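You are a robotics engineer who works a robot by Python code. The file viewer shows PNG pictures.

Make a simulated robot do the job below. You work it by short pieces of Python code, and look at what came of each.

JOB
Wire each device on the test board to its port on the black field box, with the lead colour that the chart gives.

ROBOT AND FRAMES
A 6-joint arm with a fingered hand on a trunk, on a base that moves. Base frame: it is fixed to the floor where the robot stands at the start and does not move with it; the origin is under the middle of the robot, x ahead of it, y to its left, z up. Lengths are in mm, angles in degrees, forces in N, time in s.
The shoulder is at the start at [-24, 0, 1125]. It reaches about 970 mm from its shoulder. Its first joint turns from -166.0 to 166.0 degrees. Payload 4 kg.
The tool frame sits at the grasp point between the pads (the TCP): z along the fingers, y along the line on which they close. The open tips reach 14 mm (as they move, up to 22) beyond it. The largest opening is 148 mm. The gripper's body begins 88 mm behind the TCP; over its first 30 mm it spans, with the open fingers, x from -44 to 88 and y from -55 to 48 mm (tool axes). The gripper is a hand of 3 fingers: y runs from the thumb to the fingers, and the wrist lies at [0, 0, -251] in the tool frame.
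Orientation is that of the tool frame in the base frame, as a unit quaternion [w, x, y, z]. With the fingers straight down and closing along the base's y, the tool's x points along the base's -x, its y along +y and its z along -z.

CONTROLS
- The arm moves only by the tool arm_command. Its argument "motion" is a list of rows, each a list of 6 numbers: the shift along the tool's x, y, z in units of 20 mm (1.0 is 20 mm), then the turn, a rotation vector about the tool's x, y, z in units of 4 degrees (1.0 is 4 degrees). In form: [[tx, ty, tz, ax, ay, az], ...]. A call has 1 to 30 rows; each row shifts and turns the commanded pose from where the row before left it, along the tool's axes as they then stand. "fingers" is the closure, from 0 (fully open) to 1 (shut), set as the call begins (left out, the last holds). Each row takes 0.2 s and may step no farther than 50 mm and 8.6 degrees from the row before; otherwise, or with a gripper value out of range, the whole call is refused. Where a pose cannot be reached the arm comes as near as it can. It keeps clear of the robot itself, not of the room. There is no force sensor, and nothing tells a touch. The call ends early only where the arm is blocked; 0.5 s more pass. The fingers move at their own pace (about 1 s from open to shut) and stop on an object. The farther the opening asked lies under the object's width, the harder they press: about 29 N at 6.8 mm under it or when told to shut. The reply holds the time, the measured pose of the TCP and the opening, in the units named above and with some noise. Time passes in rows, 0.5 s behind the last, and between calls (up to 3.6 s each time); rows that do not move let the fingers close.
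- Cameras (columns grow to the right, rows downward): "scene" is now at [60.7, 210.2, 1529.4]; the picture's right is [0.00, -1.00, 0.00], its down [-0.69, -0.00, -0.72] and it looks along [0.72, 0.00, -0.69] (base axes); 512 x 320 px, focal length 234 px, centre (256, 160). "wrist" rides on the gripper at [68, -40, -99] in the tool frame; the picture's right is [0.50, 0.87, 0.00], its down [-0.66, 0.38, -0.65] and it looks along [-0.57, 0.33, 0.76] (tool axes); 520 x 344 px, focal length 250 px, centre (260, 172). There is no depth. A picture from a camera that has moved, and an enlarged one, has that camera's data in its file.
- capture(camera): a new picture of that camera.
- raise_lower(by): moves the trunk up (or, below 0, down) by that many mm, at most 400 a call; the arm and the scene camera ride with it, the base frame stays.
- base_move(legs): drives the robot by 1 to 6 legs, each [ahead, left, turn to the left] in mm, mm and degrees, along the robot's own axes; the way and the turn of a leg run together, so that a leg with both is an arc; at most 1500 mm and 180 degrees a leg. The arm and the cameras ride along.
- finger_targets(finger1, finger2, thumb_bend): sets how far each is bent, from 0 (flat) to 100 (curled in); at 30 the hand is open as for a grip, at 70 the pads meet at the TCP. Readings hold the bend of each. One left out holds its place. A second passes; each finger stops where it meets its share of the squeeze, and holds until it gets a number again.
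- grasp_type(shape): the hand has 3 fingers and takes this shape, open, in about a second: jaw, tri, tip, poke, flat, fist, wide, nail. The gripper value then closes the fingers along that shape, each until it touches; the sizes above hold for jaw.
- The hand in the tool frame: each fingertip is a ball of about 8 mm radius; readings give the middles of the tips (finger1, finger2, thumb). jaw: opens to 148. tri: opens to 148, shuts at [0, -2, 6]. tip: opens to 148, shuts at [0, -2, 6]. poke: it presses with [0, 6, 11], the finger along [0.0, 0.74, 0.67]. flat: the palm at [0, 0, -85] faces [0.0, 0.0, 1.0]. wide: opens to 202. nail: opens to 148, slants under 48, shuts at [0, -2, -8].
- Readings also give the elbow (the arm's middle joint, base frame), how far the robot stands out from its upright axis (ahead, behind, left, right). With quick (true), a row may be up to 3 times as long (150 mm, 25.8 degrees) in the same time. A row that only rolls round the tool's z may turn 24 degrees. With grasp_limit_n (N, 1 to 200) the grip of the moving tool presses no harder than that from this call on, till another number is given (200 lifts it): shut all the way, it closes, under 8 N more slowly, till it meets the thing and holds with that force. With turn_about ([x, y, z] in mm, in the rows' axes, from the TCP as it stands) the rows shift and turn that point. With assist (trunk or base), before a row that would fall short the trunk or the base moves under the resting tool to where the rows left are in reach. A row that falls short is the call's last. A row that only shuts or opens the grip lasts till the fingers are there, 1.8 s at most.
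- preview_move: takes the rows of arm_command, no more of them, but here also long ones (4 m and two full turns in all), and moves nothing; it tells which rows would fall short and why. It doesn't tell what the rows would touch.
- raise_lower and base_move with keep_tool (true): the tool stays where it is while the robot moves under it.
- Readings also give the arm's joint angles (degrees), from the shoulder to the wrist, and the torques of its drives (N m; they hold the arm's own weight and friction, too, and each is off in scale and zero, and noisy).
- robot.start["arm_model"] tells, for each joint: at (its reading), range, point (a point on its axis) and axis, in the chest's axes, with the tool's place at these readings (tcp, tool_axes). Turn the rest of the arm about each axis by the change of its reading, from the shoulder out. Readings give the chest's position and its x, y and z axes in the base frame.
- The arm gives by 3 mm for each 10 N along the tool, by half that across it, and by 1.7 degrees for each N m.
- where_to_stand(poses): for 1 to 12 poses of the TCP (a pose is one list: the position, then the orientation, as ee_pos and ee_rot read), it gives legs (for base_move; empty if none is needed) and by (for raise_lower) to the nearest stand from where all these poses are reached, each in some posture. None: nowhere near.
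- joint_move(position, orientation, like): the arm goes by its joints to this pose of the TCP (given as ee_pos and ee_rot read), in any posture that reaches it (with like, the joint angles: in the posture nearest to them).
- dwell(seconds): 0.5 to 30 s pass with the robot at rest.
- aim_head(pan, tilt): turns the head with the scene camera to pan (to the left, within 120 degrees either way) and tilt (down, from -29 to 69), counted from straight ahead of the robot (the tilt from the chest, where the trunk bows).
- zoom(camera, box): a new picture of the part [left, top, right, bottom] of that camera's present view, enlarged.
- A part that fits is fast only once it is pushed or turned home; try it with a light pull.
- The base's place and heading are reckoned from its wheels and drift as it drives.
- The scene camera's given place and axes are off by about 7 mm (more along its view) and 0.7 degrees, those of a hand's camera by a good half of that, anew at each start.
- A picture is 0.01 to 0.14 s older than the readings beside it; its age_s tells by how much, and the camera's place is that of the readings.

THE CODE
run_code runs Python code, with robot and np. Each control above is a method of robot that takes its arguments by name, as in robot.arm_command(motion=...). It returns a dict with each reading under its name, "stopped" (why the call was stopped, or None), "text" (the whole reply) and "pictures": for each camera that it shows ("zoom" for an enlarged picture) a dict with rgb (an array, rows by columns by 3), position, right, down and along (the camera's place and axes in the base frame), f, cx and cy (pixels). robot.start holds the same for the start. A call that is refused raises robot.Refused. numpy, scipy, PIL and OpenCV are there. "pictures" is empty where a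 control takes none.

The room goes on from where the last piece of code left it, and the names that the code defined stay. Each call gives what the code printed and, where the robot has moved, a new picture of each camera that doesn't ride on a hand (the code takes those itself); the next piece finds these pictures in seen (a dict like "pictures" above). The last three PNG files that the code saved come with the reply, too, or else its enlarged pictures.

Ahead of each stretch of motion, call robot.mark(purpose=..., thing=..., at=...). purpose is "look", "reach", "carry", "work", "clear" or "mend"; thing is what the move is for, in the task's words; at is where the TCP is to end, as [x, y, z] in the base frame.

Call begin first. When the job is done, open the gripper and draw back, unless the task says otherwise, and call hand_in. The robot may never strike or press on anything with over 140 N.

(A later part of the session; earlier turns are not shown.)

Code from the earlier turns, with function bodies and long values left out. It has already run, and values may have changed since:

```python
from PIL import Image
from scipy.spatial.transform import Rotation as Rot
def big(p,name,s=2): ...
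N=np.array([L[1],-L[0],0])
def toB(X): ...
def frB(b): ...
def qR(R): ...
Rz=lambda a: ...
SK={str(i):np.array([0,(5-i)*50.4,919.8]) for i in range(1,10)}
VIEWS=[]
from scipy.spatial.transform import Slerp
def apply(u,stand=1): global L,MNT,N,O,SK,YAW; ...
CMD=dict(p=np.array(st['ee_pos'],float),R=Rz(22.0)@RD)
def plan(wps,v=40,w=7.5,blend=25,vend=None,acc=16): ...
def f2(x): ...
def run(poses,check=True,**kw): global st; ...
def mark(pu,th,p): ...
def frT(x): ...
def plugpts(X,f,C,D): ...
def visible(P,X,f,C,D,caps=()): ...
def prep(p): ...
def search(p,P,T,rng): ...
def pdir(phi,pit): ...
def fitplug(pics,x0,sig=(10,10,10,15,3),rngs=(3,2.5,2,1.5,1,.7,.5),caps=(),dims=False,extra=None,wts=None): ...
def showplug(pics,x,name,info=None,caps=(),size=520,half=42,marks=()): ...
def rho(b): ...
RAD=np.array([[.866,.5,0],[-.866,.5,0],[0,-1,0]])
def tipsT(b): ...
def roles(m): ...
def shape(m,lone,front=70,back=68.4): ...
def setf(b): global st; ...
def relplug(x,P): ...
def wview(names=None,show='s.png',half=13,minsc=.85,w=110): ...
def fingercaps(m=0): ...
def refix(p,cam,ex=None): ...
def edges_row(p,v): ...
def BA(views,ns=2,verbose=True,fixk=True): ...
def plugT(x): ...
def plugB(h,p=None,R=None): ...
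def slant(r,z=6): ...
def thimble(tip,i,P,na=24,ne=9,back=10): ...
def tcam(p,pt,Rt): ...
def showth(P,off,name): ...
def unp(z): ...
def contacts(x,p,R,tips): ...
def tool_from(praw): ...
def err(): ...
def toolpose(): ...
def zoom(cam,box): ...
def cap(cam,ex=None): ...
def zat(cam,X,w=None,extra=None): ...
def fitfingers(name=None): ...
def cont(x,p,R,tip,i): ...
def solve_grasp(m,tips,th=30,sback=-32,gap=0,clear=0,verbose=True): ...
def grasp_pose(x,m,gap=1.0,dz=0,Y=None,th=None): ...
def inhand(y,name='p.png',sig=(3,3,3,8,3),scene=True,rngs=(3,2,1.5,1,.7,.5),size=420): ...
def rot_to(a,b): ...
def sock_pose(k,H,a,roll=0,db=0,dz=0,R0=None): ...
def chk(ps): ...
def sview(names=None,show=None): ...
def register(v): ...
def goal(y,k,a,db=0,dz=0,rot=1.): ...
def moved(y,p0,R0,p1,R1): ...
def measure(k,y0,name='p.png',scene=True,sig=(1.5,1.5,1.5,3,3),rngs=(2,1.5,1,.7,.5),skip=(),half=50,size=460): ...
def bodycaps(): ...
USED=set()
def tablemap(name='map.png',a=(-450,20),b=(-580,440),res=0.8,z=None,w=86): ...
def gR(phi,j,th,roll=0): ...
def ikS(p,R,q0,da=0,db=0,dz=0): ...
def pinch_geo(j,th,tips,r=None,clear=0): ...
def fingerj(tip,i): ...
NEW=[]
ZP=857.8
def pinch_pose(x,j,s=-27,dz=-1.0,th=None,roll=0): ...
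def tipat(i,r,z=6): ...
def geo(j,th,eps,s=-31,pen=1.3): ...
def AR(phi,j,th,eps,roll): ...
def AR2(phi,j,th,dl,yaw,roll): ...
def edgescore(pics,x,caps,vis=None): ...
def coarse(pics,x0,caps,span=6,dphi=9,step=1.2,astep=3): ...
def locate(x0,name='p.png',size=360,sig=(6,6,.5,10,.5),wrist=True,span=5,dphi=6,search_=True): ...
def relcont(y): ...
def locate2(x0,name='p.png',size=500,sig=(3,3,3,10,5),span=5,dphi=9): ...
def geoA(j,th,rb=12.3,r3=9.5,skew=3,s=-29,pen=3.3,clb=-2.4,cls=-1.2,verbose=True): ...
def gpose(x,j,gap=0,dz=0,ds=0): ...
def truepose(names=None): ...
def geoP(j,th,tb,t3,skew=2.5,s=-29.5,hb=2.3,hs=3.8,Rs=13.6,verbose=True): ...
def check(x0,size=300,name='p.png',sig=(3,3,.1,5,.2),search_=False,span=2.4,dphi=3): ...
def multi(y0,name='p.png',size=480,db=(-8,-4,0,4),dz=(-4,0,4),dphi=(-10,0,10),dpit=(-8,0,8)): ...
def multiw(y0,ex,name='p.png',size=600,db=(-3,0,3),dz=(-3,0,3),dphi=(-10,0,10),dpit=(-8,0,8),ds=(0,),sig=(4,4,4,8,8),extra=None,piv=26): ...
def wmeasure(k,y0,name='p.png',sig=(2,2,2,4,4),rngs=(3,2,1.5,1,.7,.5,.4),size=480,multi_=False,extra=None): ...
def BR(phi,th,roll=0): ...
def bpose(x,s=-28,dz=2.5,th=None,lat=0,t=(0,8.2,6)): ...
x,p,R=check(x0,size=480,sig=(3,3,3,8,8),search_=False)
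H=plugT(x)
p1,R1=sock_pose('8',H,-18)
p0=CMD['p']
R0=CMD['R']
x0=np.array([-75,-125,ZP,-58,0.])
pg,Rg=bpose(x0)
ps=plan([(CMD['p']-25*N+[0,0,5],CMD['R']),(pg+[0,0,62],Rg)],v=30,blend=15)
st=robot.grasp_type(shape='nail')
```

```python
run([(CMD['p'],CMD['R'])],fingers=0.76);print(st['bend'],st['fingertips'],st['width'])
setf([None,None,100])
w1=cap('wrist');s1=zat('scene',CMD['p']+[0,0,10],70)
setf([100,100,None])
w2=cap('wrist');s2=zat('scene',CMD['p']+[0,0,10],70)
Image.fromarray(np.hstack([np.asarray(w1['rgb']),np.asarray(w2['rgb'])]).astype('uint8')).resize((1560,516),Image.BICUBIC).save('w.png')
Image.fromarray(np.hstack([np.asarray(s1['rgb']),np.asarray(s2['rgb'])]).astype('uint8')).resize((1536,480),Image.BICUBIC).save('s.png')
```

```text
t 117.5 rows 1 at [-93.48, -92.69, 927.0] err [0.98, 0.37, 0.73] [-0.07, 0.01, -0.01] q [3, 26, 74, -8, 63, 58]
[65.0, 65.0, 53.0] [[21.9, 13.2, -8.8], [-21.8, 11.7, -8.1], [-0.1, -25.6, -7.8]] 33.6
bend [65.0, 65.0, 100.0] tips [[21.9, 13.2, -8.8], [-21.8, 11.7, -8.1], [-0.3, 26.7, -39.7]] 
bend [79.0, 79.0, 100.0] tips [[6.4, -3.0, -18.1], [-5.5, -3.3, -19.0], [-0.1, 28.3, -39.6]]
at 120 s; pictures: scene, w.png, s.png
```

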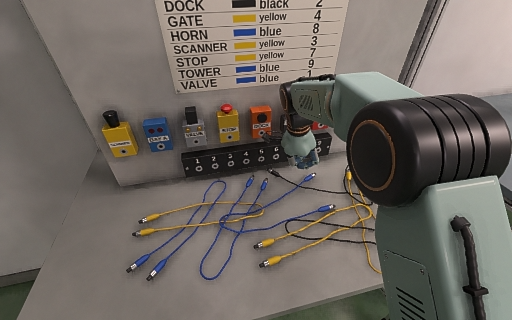

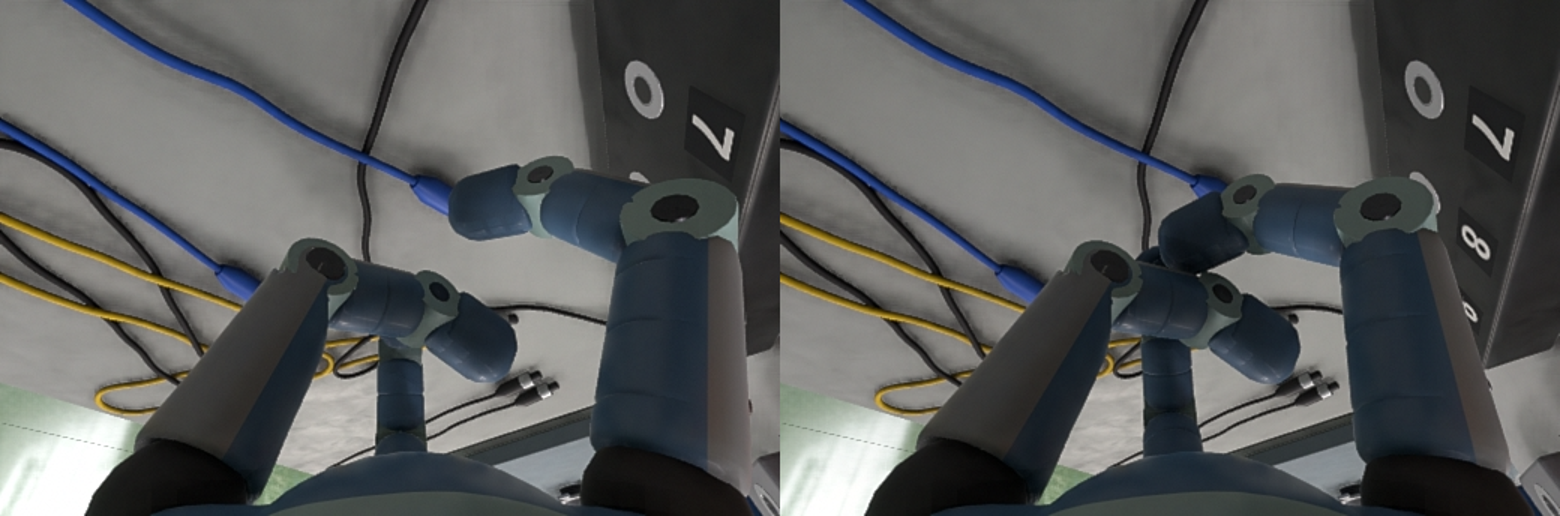

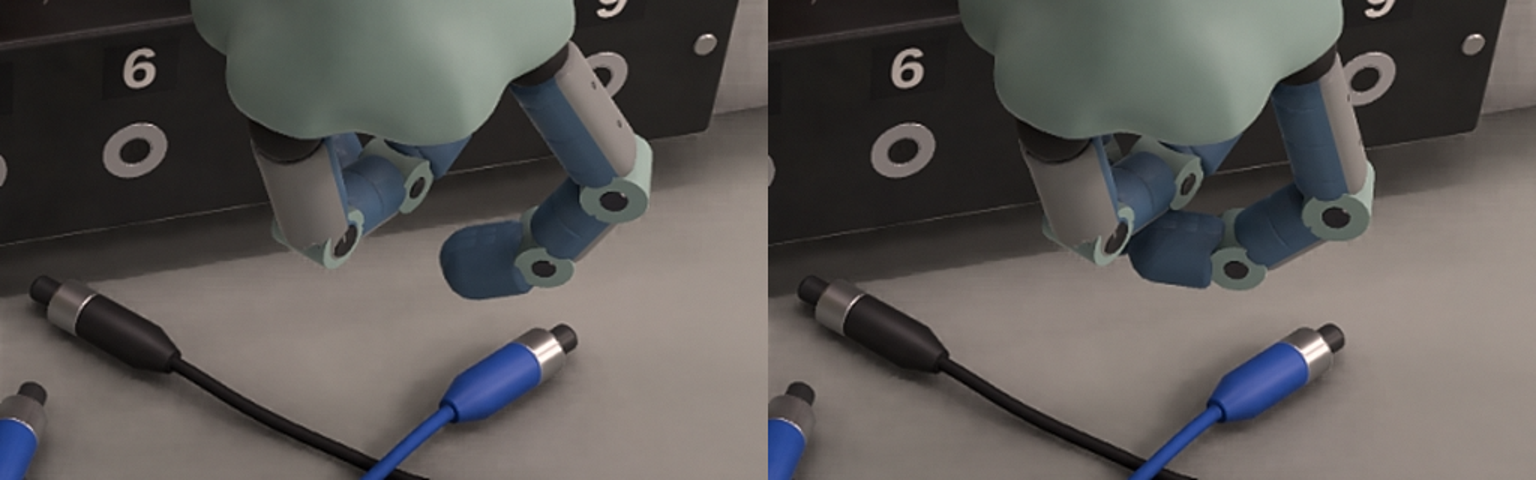

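```python
x=locate(np.array([-66,-169,ZP,-64,0.]),wrist=False,span=8,dphi=9)
TB=13
TN=(0,8.3,-8.6)
pg,Rg=bpose(x,s=-28,dz=1.5,t=TN)
mark('reach','blue lead, first plug',pg)
ps=plan([(pg+[0,0,26],Rg)],v=20);run(ps,fingers=0.795)
print(st['bend'],st['fingertips'],st['width'])
setf([None,None,100])
x=locate(x,search_=False,sig=(3,3,.1,5,.2),size=480)
big(cap('wrist'),'w.png')
```

```text
plug [-70.43, -165.07, 857.74, -64.51, -0.76] inl 101 102 exw None
t 121.8 rows 5 at [-85.29, -134.16, 876.2] err [0.73, -0.35, 1.61] [0.06, -0.29, -0.24] q [6, 30, 75, -12, 57, 65]
[67.0, 66.0, 55.0] [[19.6, 11.5, -7.6], [-20.3, 12.5, -7.9], [-0.5, -23.1, -8.4]] 29.2
bend [67.0, 66.0, 100.0] tips [[19.6, 11.5, -7.6], [-20.3, 12.5, -7.9], [-0.2, 27.1, -37.8]] 
plug [-69.91, -165.1, 857.54, -64.53, -0.58] inl 117 118 exw [0.29, 0.18, -0.21]
at 123 s; pictures: scene, p.png, w.png
```

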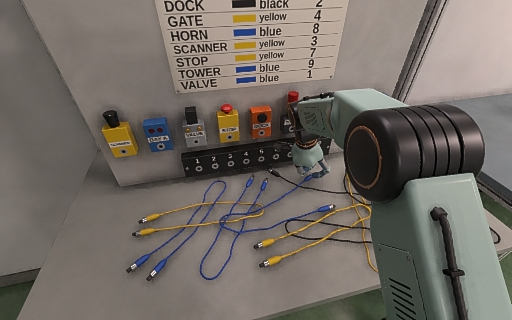

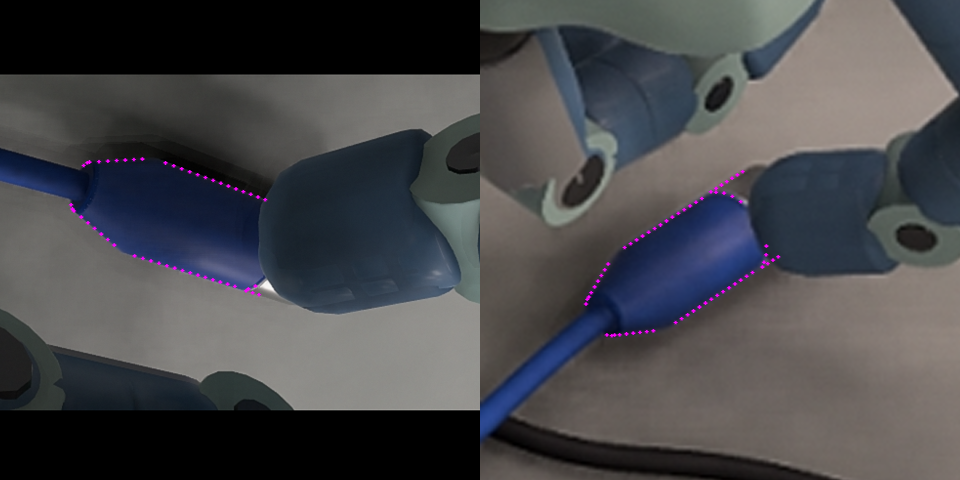

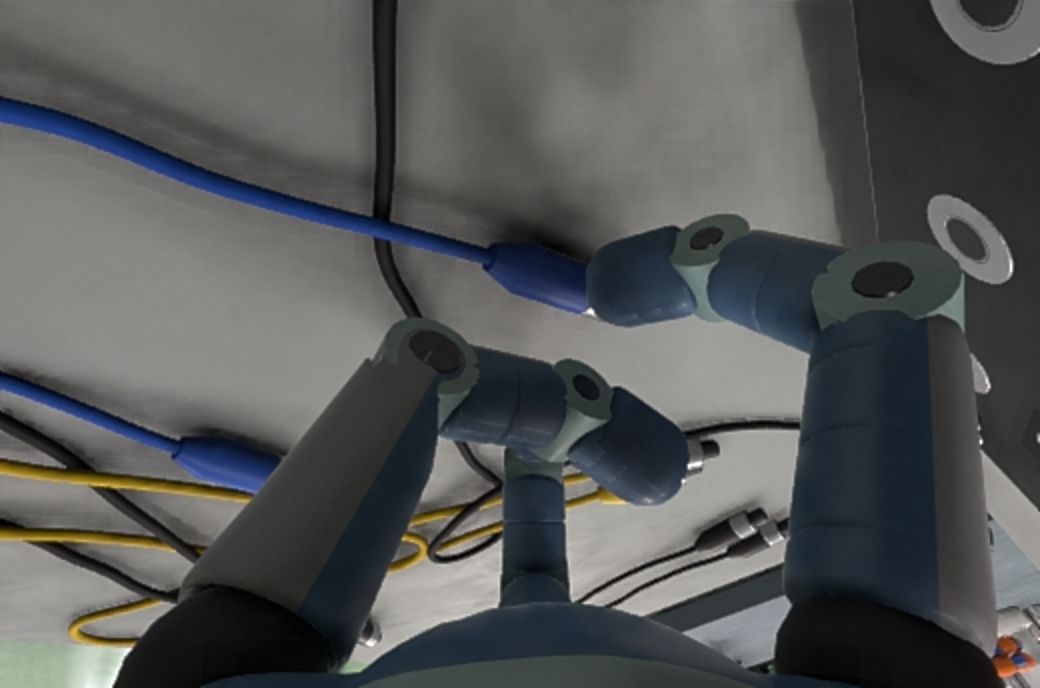

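```python
pg,Rg=bpose(np.r_[x[:2],857.5,x[3:]],s=-28,dz=0.5,t=(0,8.3,-7.7))
ps=plan([(pg,Rg)],v=10);run(ps)
print(st['joint torques'],st['bend'],st['fingertips'])
x=locate(x,search_=False,sig=(2,2,.3,3,.5),size=480)
p,R=toolpose();print(relplug(x,p+np.array(st['fingertips'])@R.T))
big(cap('wrist'),'w.png')
```

```text
t 124.1 rows 3 at [-84.43, -133.64, 849.7] err [0.3, 0.21, 1.44] [0.07, -0.22, -0.19] q [6, 32, 77, -12, 54, 66]
[0.48, -21.4, -0.95, -7.74, -0.21, -0.16, 0.11] [67.0, 66.0, 100.0] [[19.6, 11.5, -7.6], [-20.3, 12.5, -7.9], [-0.2, 29.3, -38.0]]
plug [-69.71, -164.85, 857.65, -64.89, -0.21] inl 89 89 exw None
[[-24.9  19.4   2.4]
 [-23.8 -20.5   2.8]
 [-14.4  -0.5  36. ]]
at 124 s; pictures: scene, p.png, w.png
```

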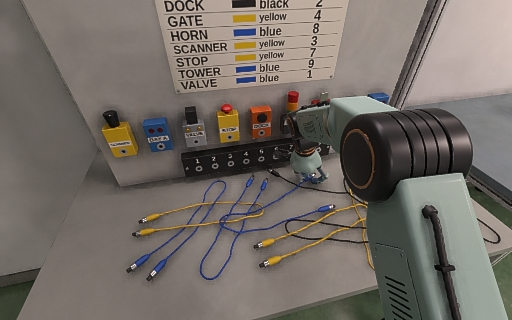

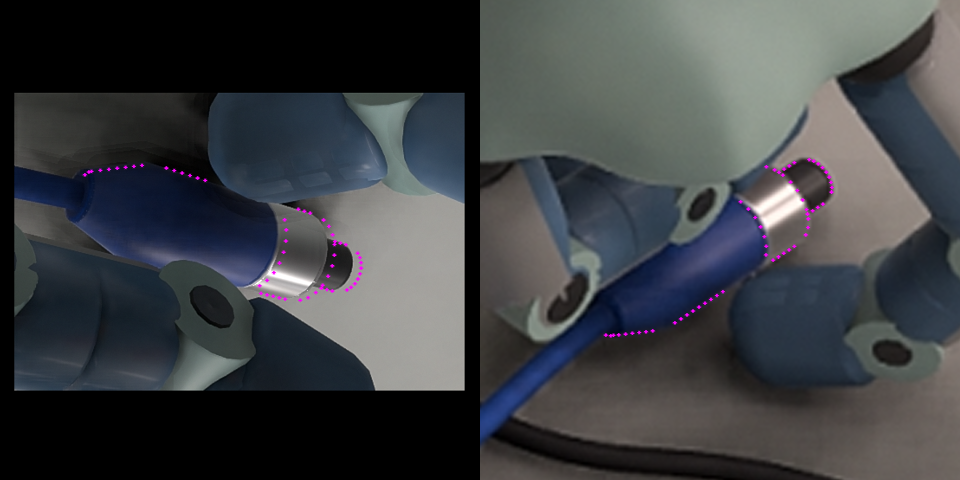

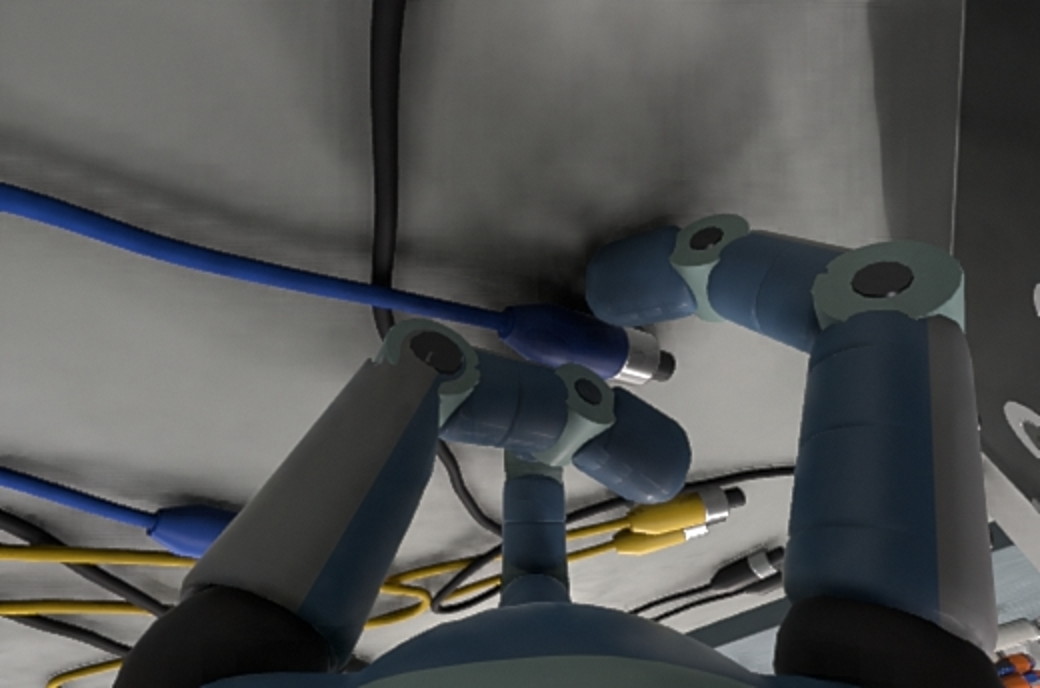

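```python
run([(CMD['p']+[0,0,-2.5]-1.5*pdir(x[3],0),CMD['R'])])
print(st['joint torques'],st['bend'],st['fingertips'])
p,R=toolpose();print(relplug(x,p+np.array(st['fingertips'])@R.T))
x=locate(x,search_=False,sig=(2,2,.3,3,.5),size=480)
```

```text
t 124.6 rows 1 at [-84.95, -133.32, 848.3] err [1.15, -0.91, 2.74] [0.03, -0.53, -0.06] q [6, 32, 77, -12, 53, 66]
[-0.46, -19.33, -0.88, -5.64, 0.19, 0.16, 0.11] [67.0, 66.0, 100.0] [[19.6, 11.5, -7.6], [-20.3, 12.5, -7.9], [-0.2, 29.3, -38.0]]
[[-25.1  19.7   1.3]
 [-23.9 -20.2   1.5]
 [-14.7  -0.3  34.8]]
plug [-69.63, -164.78, 857.07, -65.08, -0.33] inl 97 116 exw None
at 125 s; pictures: scene, p.png
```

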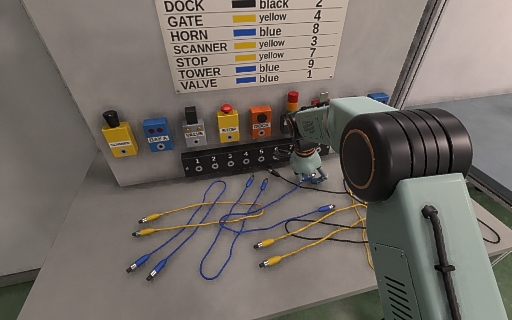

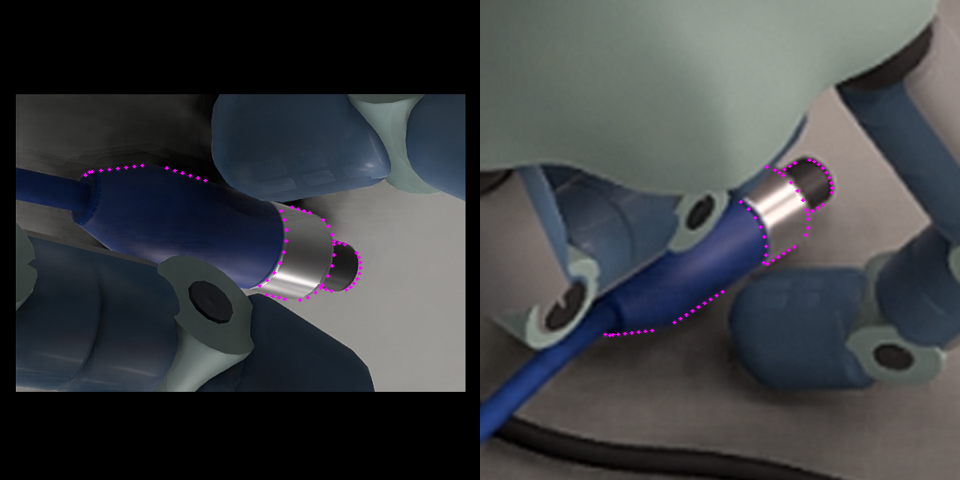

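```python
setf([100,100,None])
print(st['joint torques'],err())
x=locate(x,search_=True,sig=(3,3,3,6,6),size=480)
p,R=toolpose();q=relplug(x,p+np.array(st['fingertips'])@R.T);print(q,np.hypot(q[:,1],q[:,2]))
big(cap('wrist'),'w.png')
```

```text
bend [70.0, 69.0, 100.0] tips [[14.1, 8.5, -5.3], [-14.9, 8.3, -5.0], [-0.2, 29.3, -38.0]] 
[-1.07, -15.33, -0.86, -4.65, 0.54, 0.08, 0.07] (array([ 1.7, -0.7,  6.4]), array([-0.1, -0.1, -0.1]))
plug [-68.97, -164.57, 856.95, -62.83, -1.22] inl 86 93 exw None
[[-26.9  15.1   2.1]
 [-27.9 -13.9   1.7]
 [-15.4   0.4  38.9]] [15.2 14.  38.9]
at 126 s; pictures: scene, p.png, w.png
```

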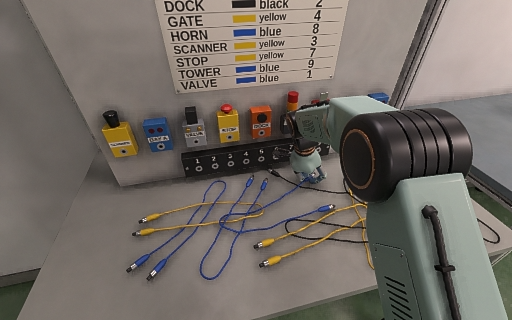

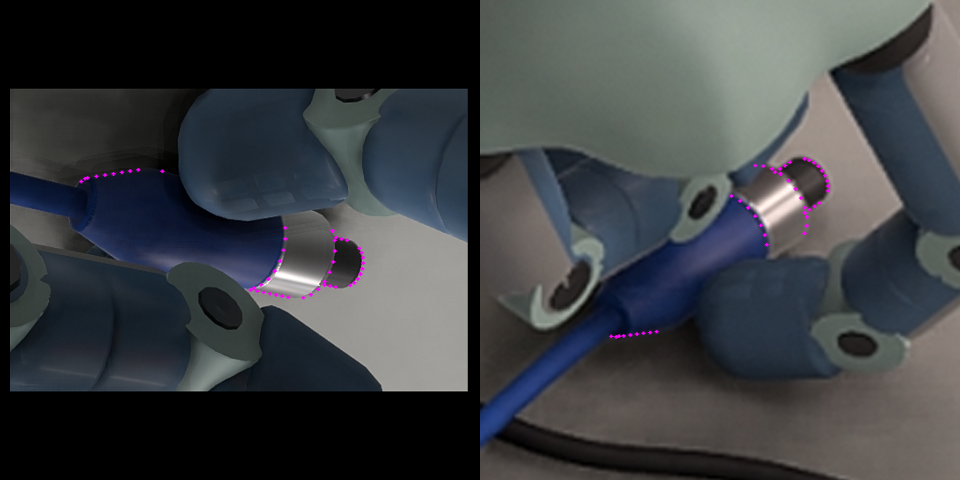

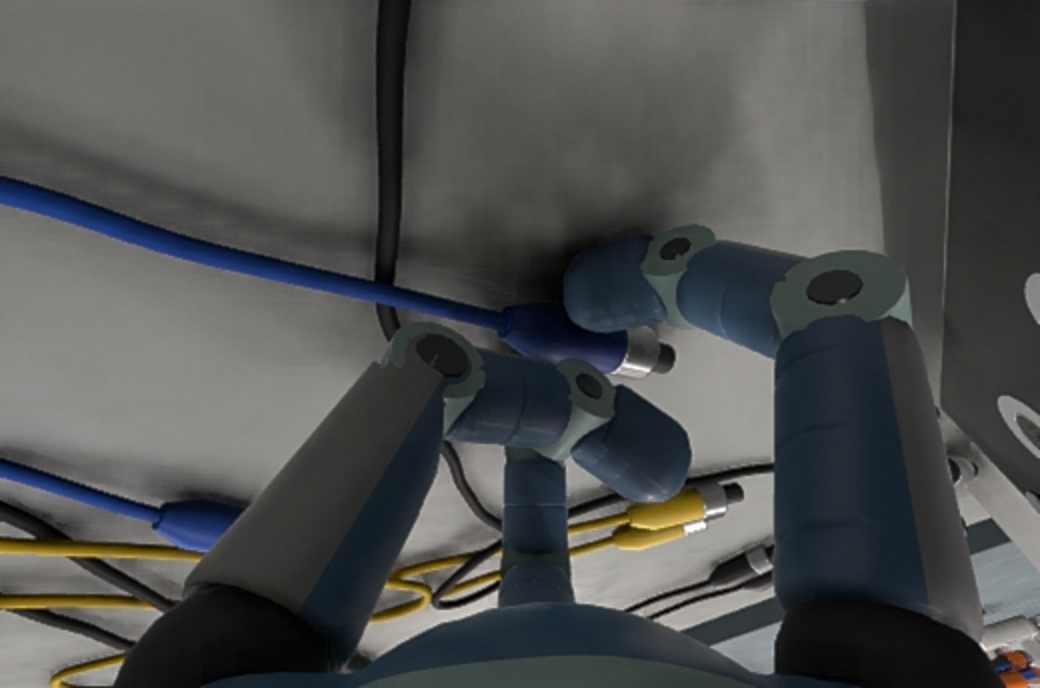

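```python
def state(x,name='p.png',search_=False,sig=(3,3,3,6,6)):
    x=locate(x,search_=search_,sig=sig,size=480,name=name,span=2.4,dphi=3)
    p,R=toolpose();q=relplug(x,p+np.array(st['fingertips'])@R.T);print('balls',q[:2].round(1).tolist(),'d',np.hypot(q[:2,1],q[:2,2]),'tips',st['fingertips'],st['bend'],'tq',st['joint torques']);return x
mark('carry','blue lead, first plug to port 8',bpose(np.r_[SK['8'],0,0])[0])
p0=CMD['p'];R0=CMD['R']
run([(p0+[0,0,d],R0) for d in (3,6)])
x=state(x)
big(cap('wrist'),'w.png')
```

```text
t 126.5 rows 2 at [-85.08, -133.38, 853.2] err [1.17, -1.16, 2.17] [0.01, -0.18, -0.17] q [6, 32, 76, -12, 54, 66]
plug [-67.1, -165.43, 855.27, -61.35, -1.22] inl 81 82 exw None
balls [[-27.8, 15.5, 4.4], [-29.3, -17.6, 4.6]] d [16.1 18.2] tips [[15.8, 8.4, -4.1], [-17.3, 8.9, -4.4], [-0.3, 27.5, -38.1]] [68.0, 68.0, 100.0] tq [0.34, -19.75, -1.0, -6.76, 0.03, -0.05, 0.03]
at 127 s; pictures: scene, p.png, w.png
```

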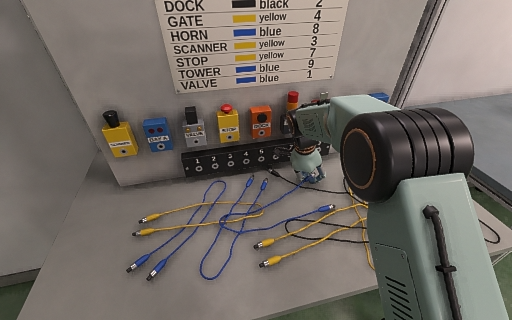

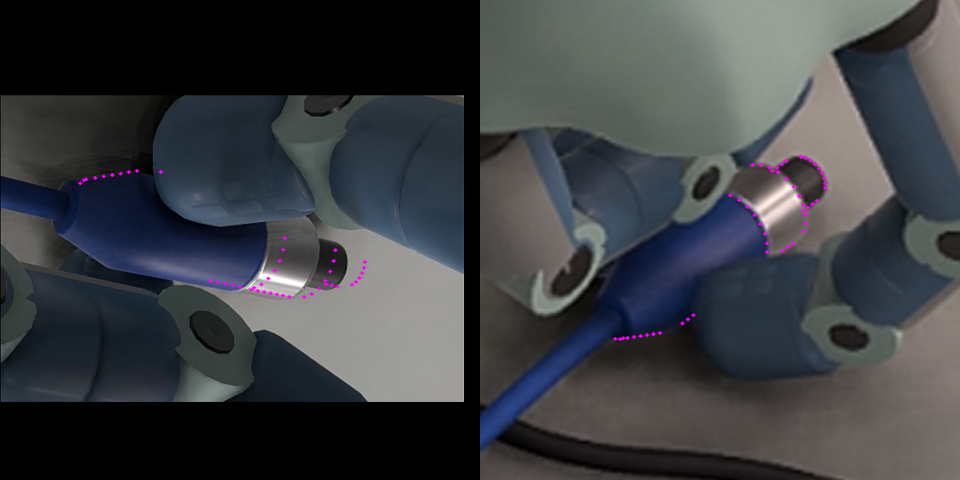

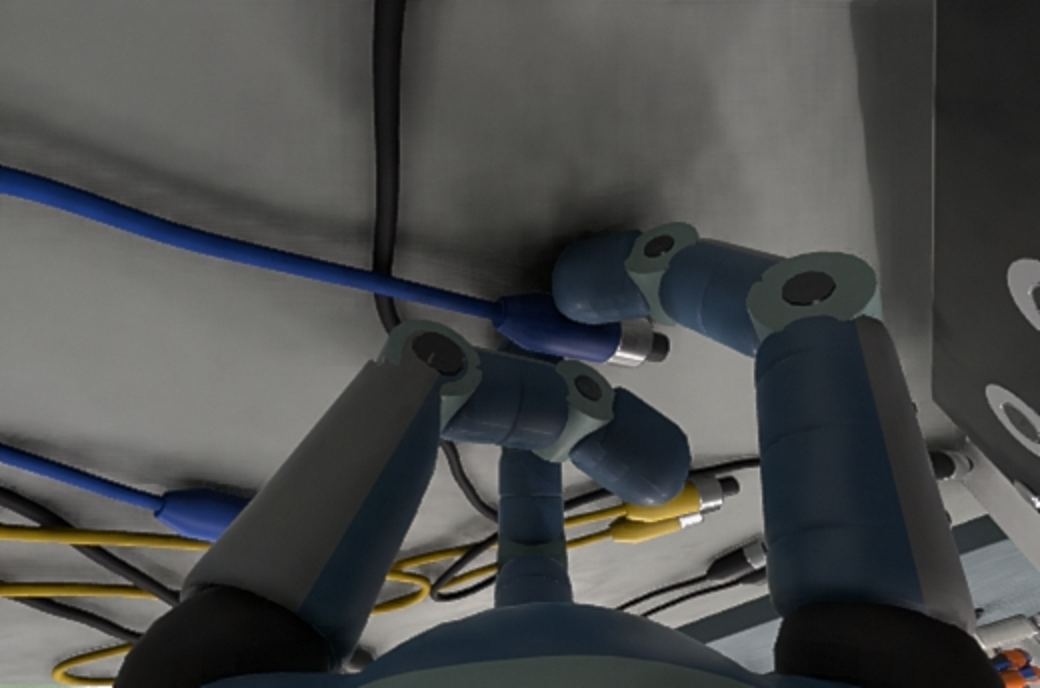

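```python
p0=CMD['p'];R0=CMD['R']
run([(p0+[0,0,d],R0) for d in (3,8,14)])
print(st['bend'],st['fingertips'],st['joint torques'])
big(cap('wrist'),'w.png')
big(zat('scene',CMD['p']+[0,0,10],70),'s.png',2)
```

```text
t 128.3 rows 3 at [-84.3, -131.97, 865.3] err [1.48, -0.07, -0.66] [0.1, 0.01, -0.15] q [6, 31, 76, -12, 56, 65]
[70.0, 69.0, 100.0] [[12.8, 6.7, -1.3], [-15.4, 5.5, -1.1], [0.4, 28.2, -39.5]] [0.54, -21.83, -0.95, -8.01, -0.26, -0.06, 0.06]
at 129 s; pictures: scene, w.png, s.png
```

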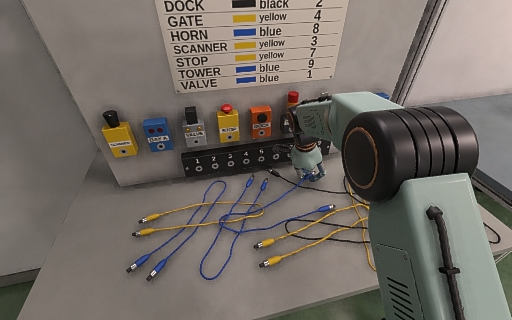

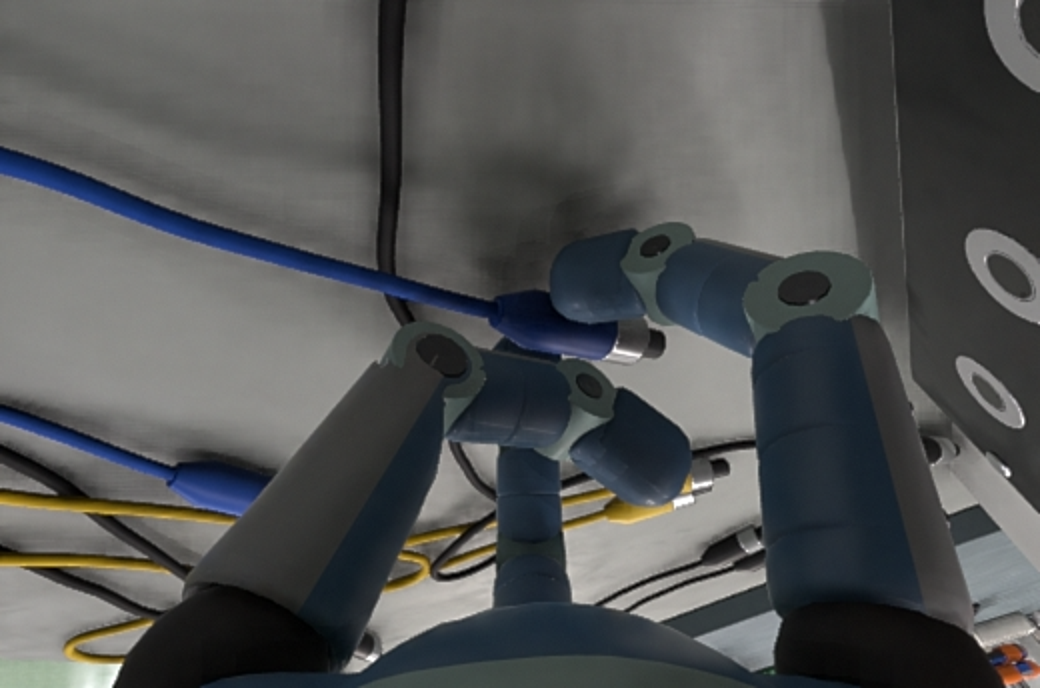

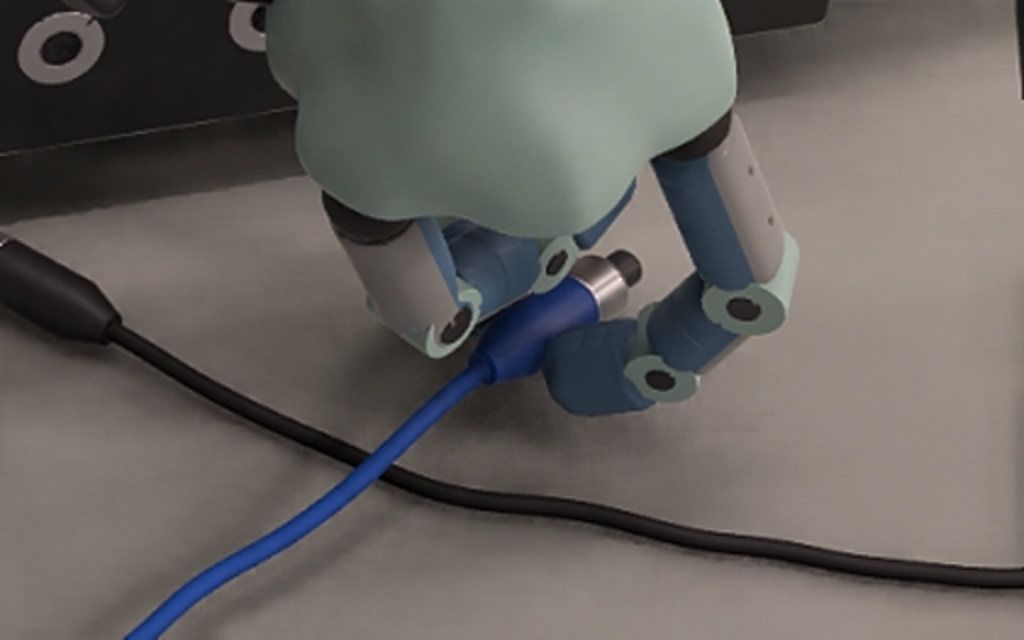

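```python
def crop(): return np.asarray(zoom('wrist',[235,105,375,197.6])['rgb']).astype('uint8')
x0=np.array([-68.5,-164,869,-61.5,0.])
x=state(x0,search_=True)
H=plugT(x);print(f2(H[0]),f2(H[1]))
c0=crop()
p1,R1=sock_pose('8',H,-22)
p0=CMD['p'];R0=CMD['R'];Rm=Slerp([0,1],Rot.from_matrix([R0,R1]))(.55).as_matrix()
Xm=frB([-50,-160,900]);pm=Xm-Rm@H[0]
ps=plan([(pm,Rm)],v=20,w=5);run(ps)
c1=crop();Image.fromarray(np.hstack([c0,c1])).save('c.png')
x=state(plugB(H),name='p2.png',search_=True);print(f2(plugT(x)[0]),f2(plugT(x)[1]))
```

```text
plug [-70.52, -161.75, 867.48, -63.04, -0.93] inl 61 71 exw None
balls [[-25.2, 13.9, 0.4], [-27.2, -14.3, -0.2]] d [13.9 14.3] tips [[12.8, 6.7, -1.3], [-15.4, 5.5, -1.1], [0.4, 28.2, -39.5]] [70.0, 69.0, 100.0] tq [0.54, -21.83, -0.95, -8.01, -0.26, -0.06, 0.06]
[-0.34, 31.51, 5.16] [0.03, 0.97, 0.24]
t 131.2 rows 9 at [-78.23, -142.61, 898.2] err [-0.44, 0.27, 0.59] [0.03, -0.08, -0.24] q [10, 26, 78, -3, 52, 23]
plug [-51.87, -161.38, 900.19, -33.64, -0.33] inl 50 51 exw [0.07, 0.31, 0.06]
balls [[-26.1, 13.6, 0.8], [-25.5, -14.6, 0.2]] d [13.6 14.6] tips [[12.8, 6.7, -1.3], [-15.4, 5.5, -1.1], [-0.2, 27.3, -39.1]] [70.0, 69.0, 100.0] tq [0.5, -20.72, -0.94, -7.9, -0.05, -0.31, 0.04]
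[-2.35, 31.01, 5.47] [-0.06, 0.97, 0.24]
at 132 s; pictures: scene, p.png, c.png, p2.png
```

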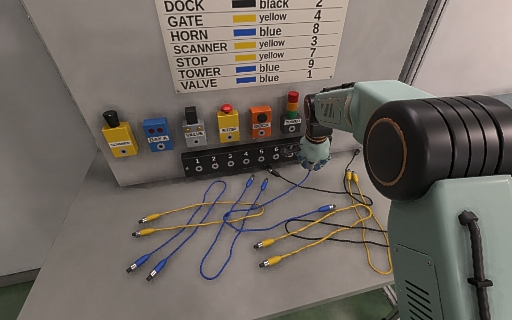

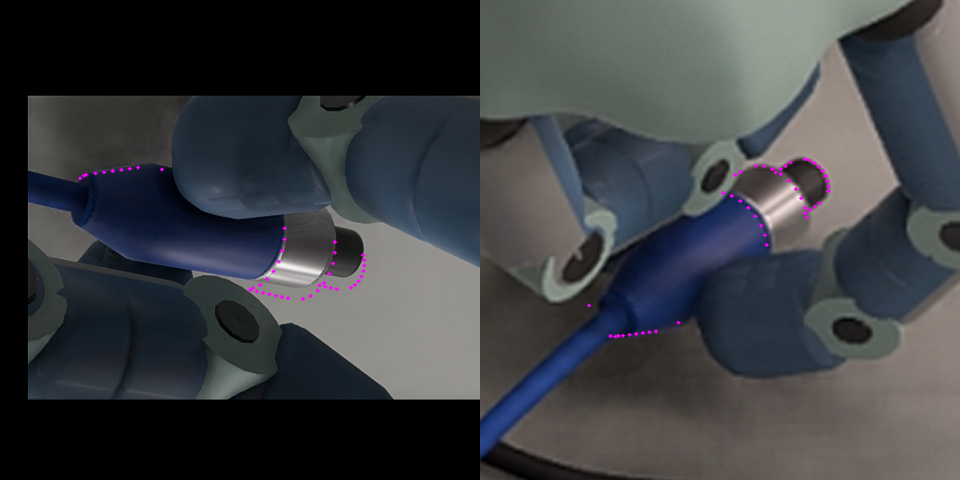

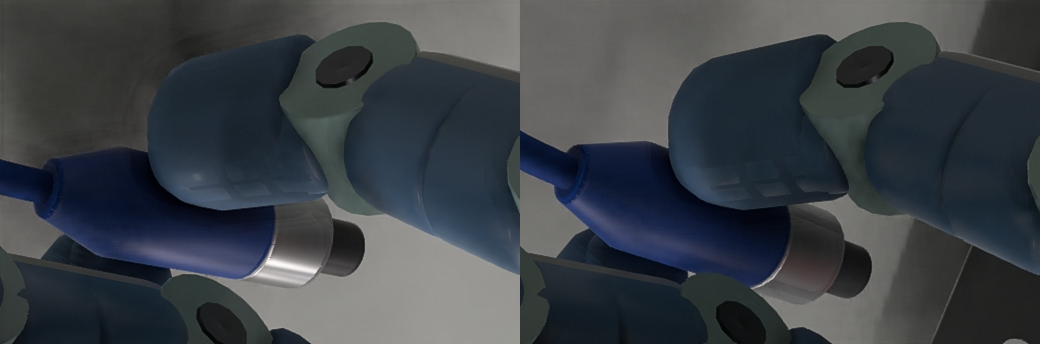

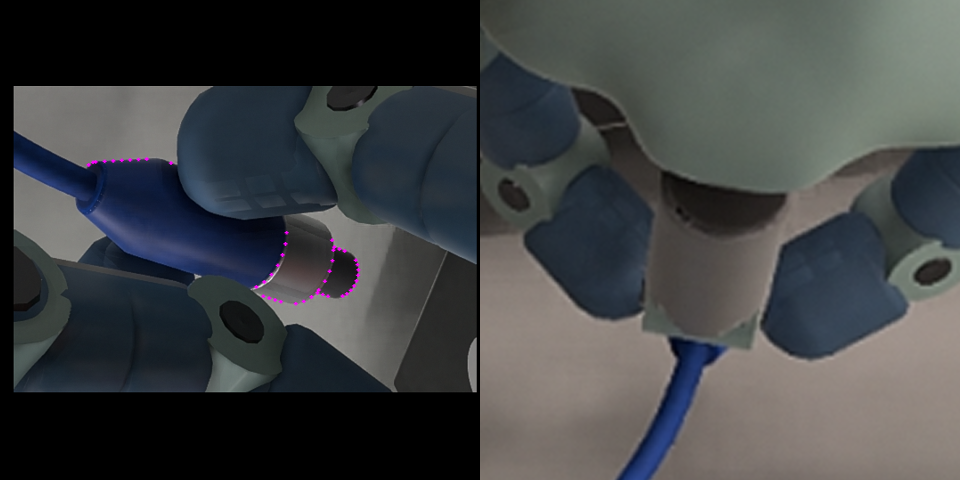

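```python
H=plugT(x)
p1,R1=sock_pose('8',H,-24)
ps=plan([(p1,R1)],v=20,w=5);run(ps)
c2=crop();Image.fromarray(np.hstack([c1,c2])).save('c.png')
big(cap('wrist'),'w.png')
x=state(plugB(H),name='p2.png',search_=True);print(f2(plugT(x)[0]),f2(plugT(x)[1]))
```

```text
t 133.6 rows 8 at [-54.9, -154.81, 899.2] err [0.98, 0.36, -1.54] [-0.07, 0.12, -0.31] q [14, 30, 71, 8, 54, -21]
plug [-33.61, -152.4, 912.28, -6.84, 0.25] inl 64 71 exw None
balls [[-16.6, 8.4, -9.0], [-14.1, -18.0, -8.4]] d [12.3 19.9] tips [[12.8, 6.7, -1.3], [-13.7, 4.8, -2.4], [-0.2, 27.3, -39.1]] [70.0, 69.0, 100.0] tq [1.5, -21.89, -0.92, -8.43, 0.06, -0.3, 0.02]
[1.64, 23.26, -6.6] [-0.17, 0.96, 0.23]
at 134 s; pictures: scene, c.png, w.png, p2.png
```

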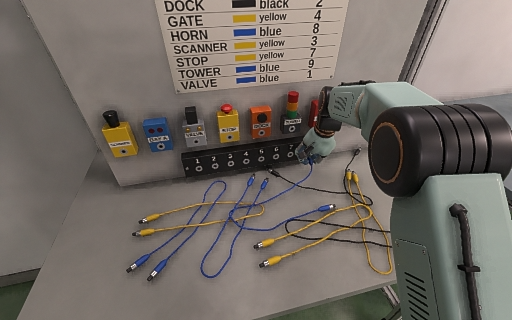

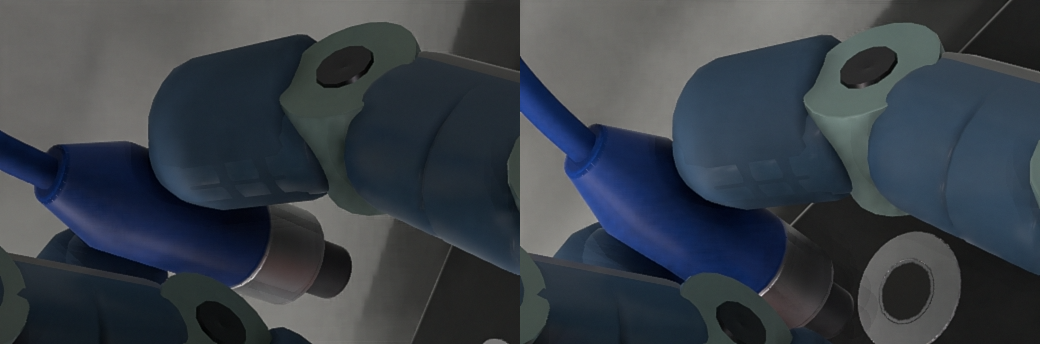

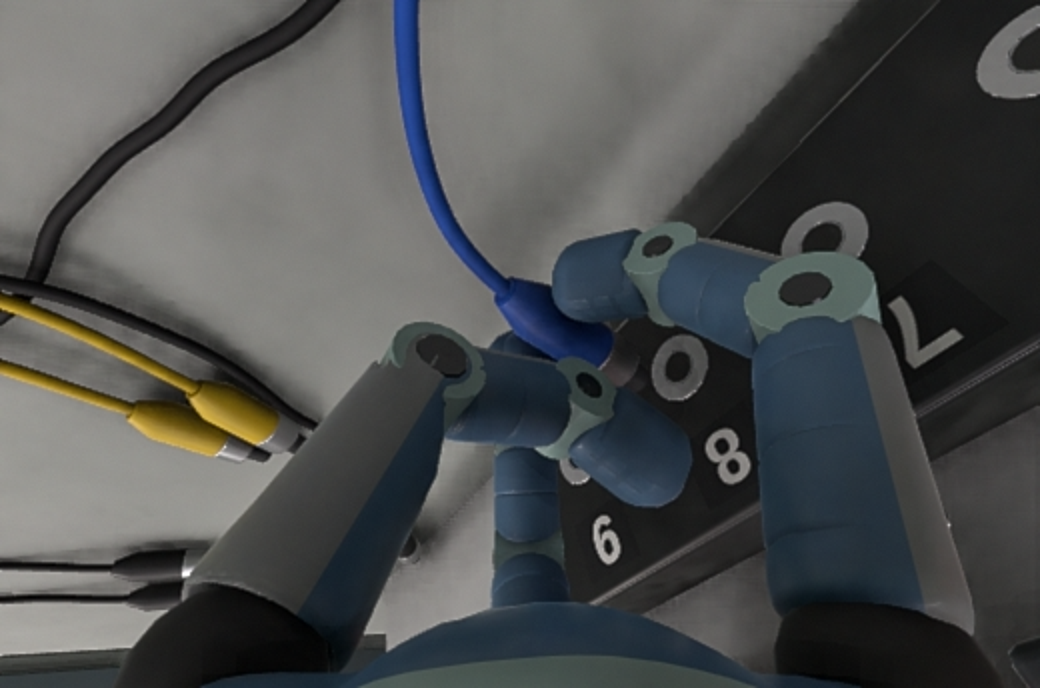

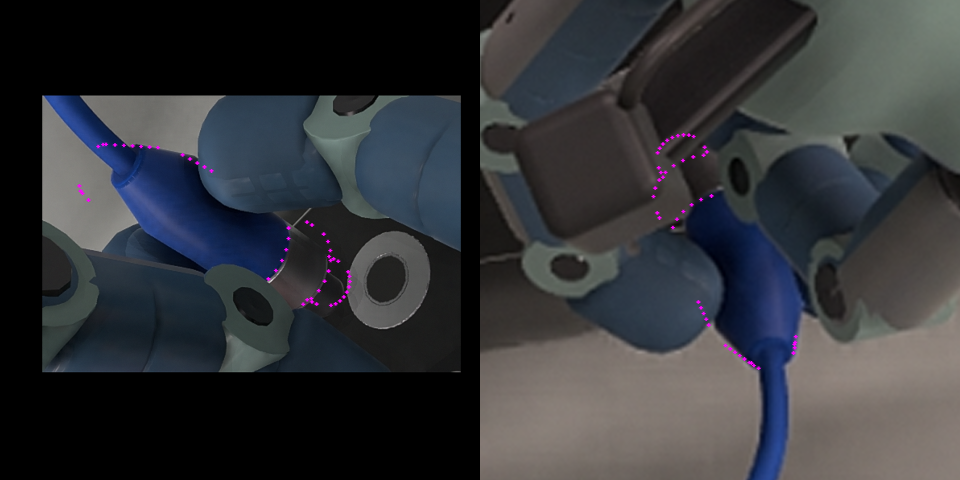

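```python
def fingercaps(m=0):
    c=[]
    for i in (0,1):
        t=np.array(st['fingertips'][i],float);u=RAD[i];rho=t@u;sl=np.radians(np.clip(43+(6-t[2])*4.5,43,87))
        d=t+23*np.array([u[0]*np.sin(sl),u[1]*np.sin(sl),-np.cos(sl)]);b=u*33+[0,0,-92]
        # PIP from the two link lengths
        r1,z1=d@u,d[2];r0,z0=33,-92;D=np.hypot(r1-r0,z1-z0);A=(58.2**2-36.6**2+D*D)/(2*D);h=np.sqrt(max(58.2**2-A*A,0))
        pr=r0+A*(r1-r0)/D+h*(z1-z0)/D;pz=z0+A*(z1-z0)/D-h*(r1-r0)/D;pp=u*pr+[0,0,pz]
        J=[frT(j) for j in (b,pp,d,t)];c+=[(J[0],J[1],13+m),(J[1],J[2],11.5+m),(J[2],J[3],10.8+m)]
    t=np.array(st['fingertips'][2],float)
    J=[frT(j) for j in (([0,-33,-92],[0,-24,-34],[0,11,-27],t) if t[2]<-30 else fingerj(t,2))];c+=[(J[0],J[1],13+m),(J[1],J[2],11.5+m),(J[2],J[3],10.8+m)]
    return c
PP=np.array([0,6.,0.]);GS=dict(s=-26.,yaw=0.,pit=0.)
def fromgrip(p,R,s,yaw,pit,P=None):
    """plug state from the pinch point; yaw/pitch relative to the hand's heading / the level"""
    f=(R@[0,1,0])@Rz(YAW);ph=np.degrees(np.arctan2(f[1],f[0]))+yaw
    return np.r_[toB(p+R@(PP if P is None else P)-s*pdir(ph,pit)),ph,pit]
def inh(k=None,yaws=None,pits=None,scene=True,name='p.png',size=480,quiet=False):
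    names=[q for q in SK if q not in USED];p,R,ex,ks=truepose(names);exs=None
    if scene:
        n=len(VIEWS)
        if sview([q for q in names if q!=k]): exs,_=register(VIEWS[-1])
        NEW.extend(VIEWS[n:]);del VIEWS[n:]
    Xc=p+R@(PP+[0,14,3]);pics=[zat('wrist',Xc,140,ex)]+([zat('scene',Xc,64,exs)] if scene else []);cp=fingercaps(-.5)+bodycaps()
    P=p+R@PP;extra=lambda y:(relplug(y,P)-[GS['s'],0,0])/[2.5,1.,1.5]
    C=[]
    for yw in (yaws if yaws is not None else GS['yaw']+np.array([-6,0,6])):
        for pt in (pits if pits is not None else GS['pit']+np.array([-4,4])):
            y,inf=fitplug(pics,fromgrip(p,R,GS['s'],yw,pt),sig=(6,6,6,12,12),caps=cp,rngs=(2.5,1.5,1),extra=extra);C.append((edgescore(pics,y,cp)[0]-8*(extra(y)**2).sum(),y))
    C.sort(key=lambda c:-c[0]);y,inf=fitplug(pics,C[0][1],sig=(6,6,6,12,12),caps=cp,rngs=(1,.7,.5,.4),extra=extra)
    showplug(pics,y,name,caps=cp,size=size,half=40,marks=[frB(SK[k])] if k else ())
    q=relplug(y,P);GS.update(s=q[0],yaw=y[3]-fromgrip(p,R,0,0,0)[3],pit=y[4])
    print(ks,'pinch',f2(q),'yaw in hand %.1f'%GS['yaw'],'ang',f2(y[3:]),*(('ring',f2(y[:3]-SK[k]),'nose',f2(toB(frB(y[:3])+11*pdir(*y[3:5]))-SK[k])) if k else (f2(y[:3]),)),'pts',[int(m[3].sum()) for m in inf['M']],'inl',inf['inl'],'sd',f2(inf['sd']),'hand-cmd',f2(toB(p)-toB(CMD['p'])))
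    return y
y=inh('8',yaws=[-32,-24,-16,-8],pits=[-6,0,6])
```

```text
['8'] pinch [-27.14, 1.38, 0.95] yaw in hand -12.9 ang [-9.72, 7.24] ring [-22.01, -5.7, 1.24] nose [-11.25, -7.54, 2.62] pts [41, 28] inl 77 sd [0.2, 0.13, 0.2, 0.13, 0.24] hand-cmd [1.26, -0.54, -0.57]
at 134 s; pictures: p.png
```

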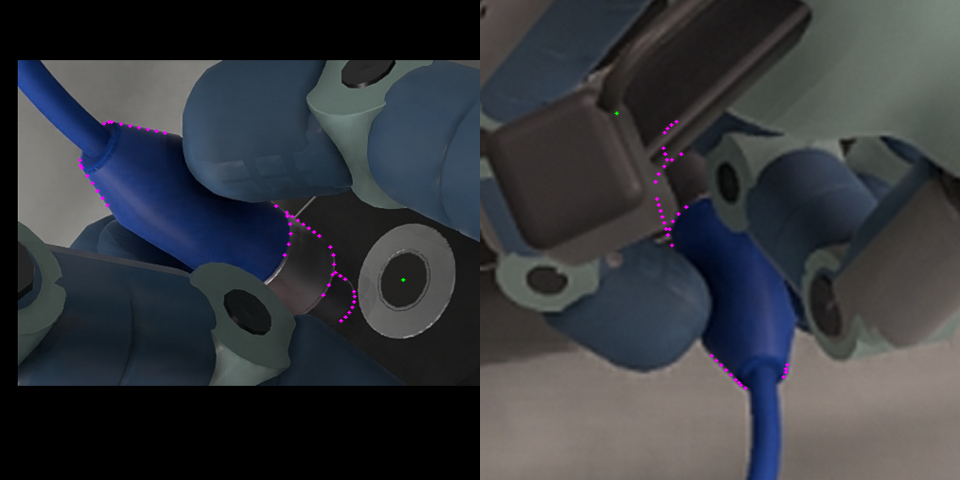

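```python
def hp(P,phi,th,roll=0):
    R=BR(phi,th,roll);return frB(np.array(P,float))-R@PP,R
mark('carry','blue lead, first plug to port 8',hp([-55,-156,904],0,18)[0])
ps=plan([hp([-72,-175,895],-25,16),hp([-80,-215,888],-38,20),hp([-80,-185,896],-18,20),hp([-62,-156,904],0,18)],v=20,w=6,blend=10);chk(ps);run(ps)
c3=crop();Image.fromarray(np.hstack([c2,c3])).save('c.png')
big(cap('wrist'),'w.png')
y=inh('8',yaws=[-18,-10,-2],pits=[0,6,12])
```

```text
q min [13, 23, 73, -6, 39, -19, 0] max [15, 29, 86, 10, 53, 26, 0]
t 137.4 rows 15 at [-68.22, -154.95, 901.1] err [-0.02, 0.79, -0.87] [-0.13, -0.2, -0.22] q [14, 25, 81, 10, 45, -19]
[] pinch [-26.68, 1.0, 0.31] yaw in hand -9.3 ang [-9.47, 9.27] ring [-36.17, -4.56, 3.15] nose [-25.46, -6.35, 4.92] pts [49, 21] inl 70 sd [0.26, 0.16, 0.18, 0.25, 0.41] hand-cmd [-0.02, 0.79, -0.87]
at 137 s; pictures: scene, c.png, w.png, p.png
```

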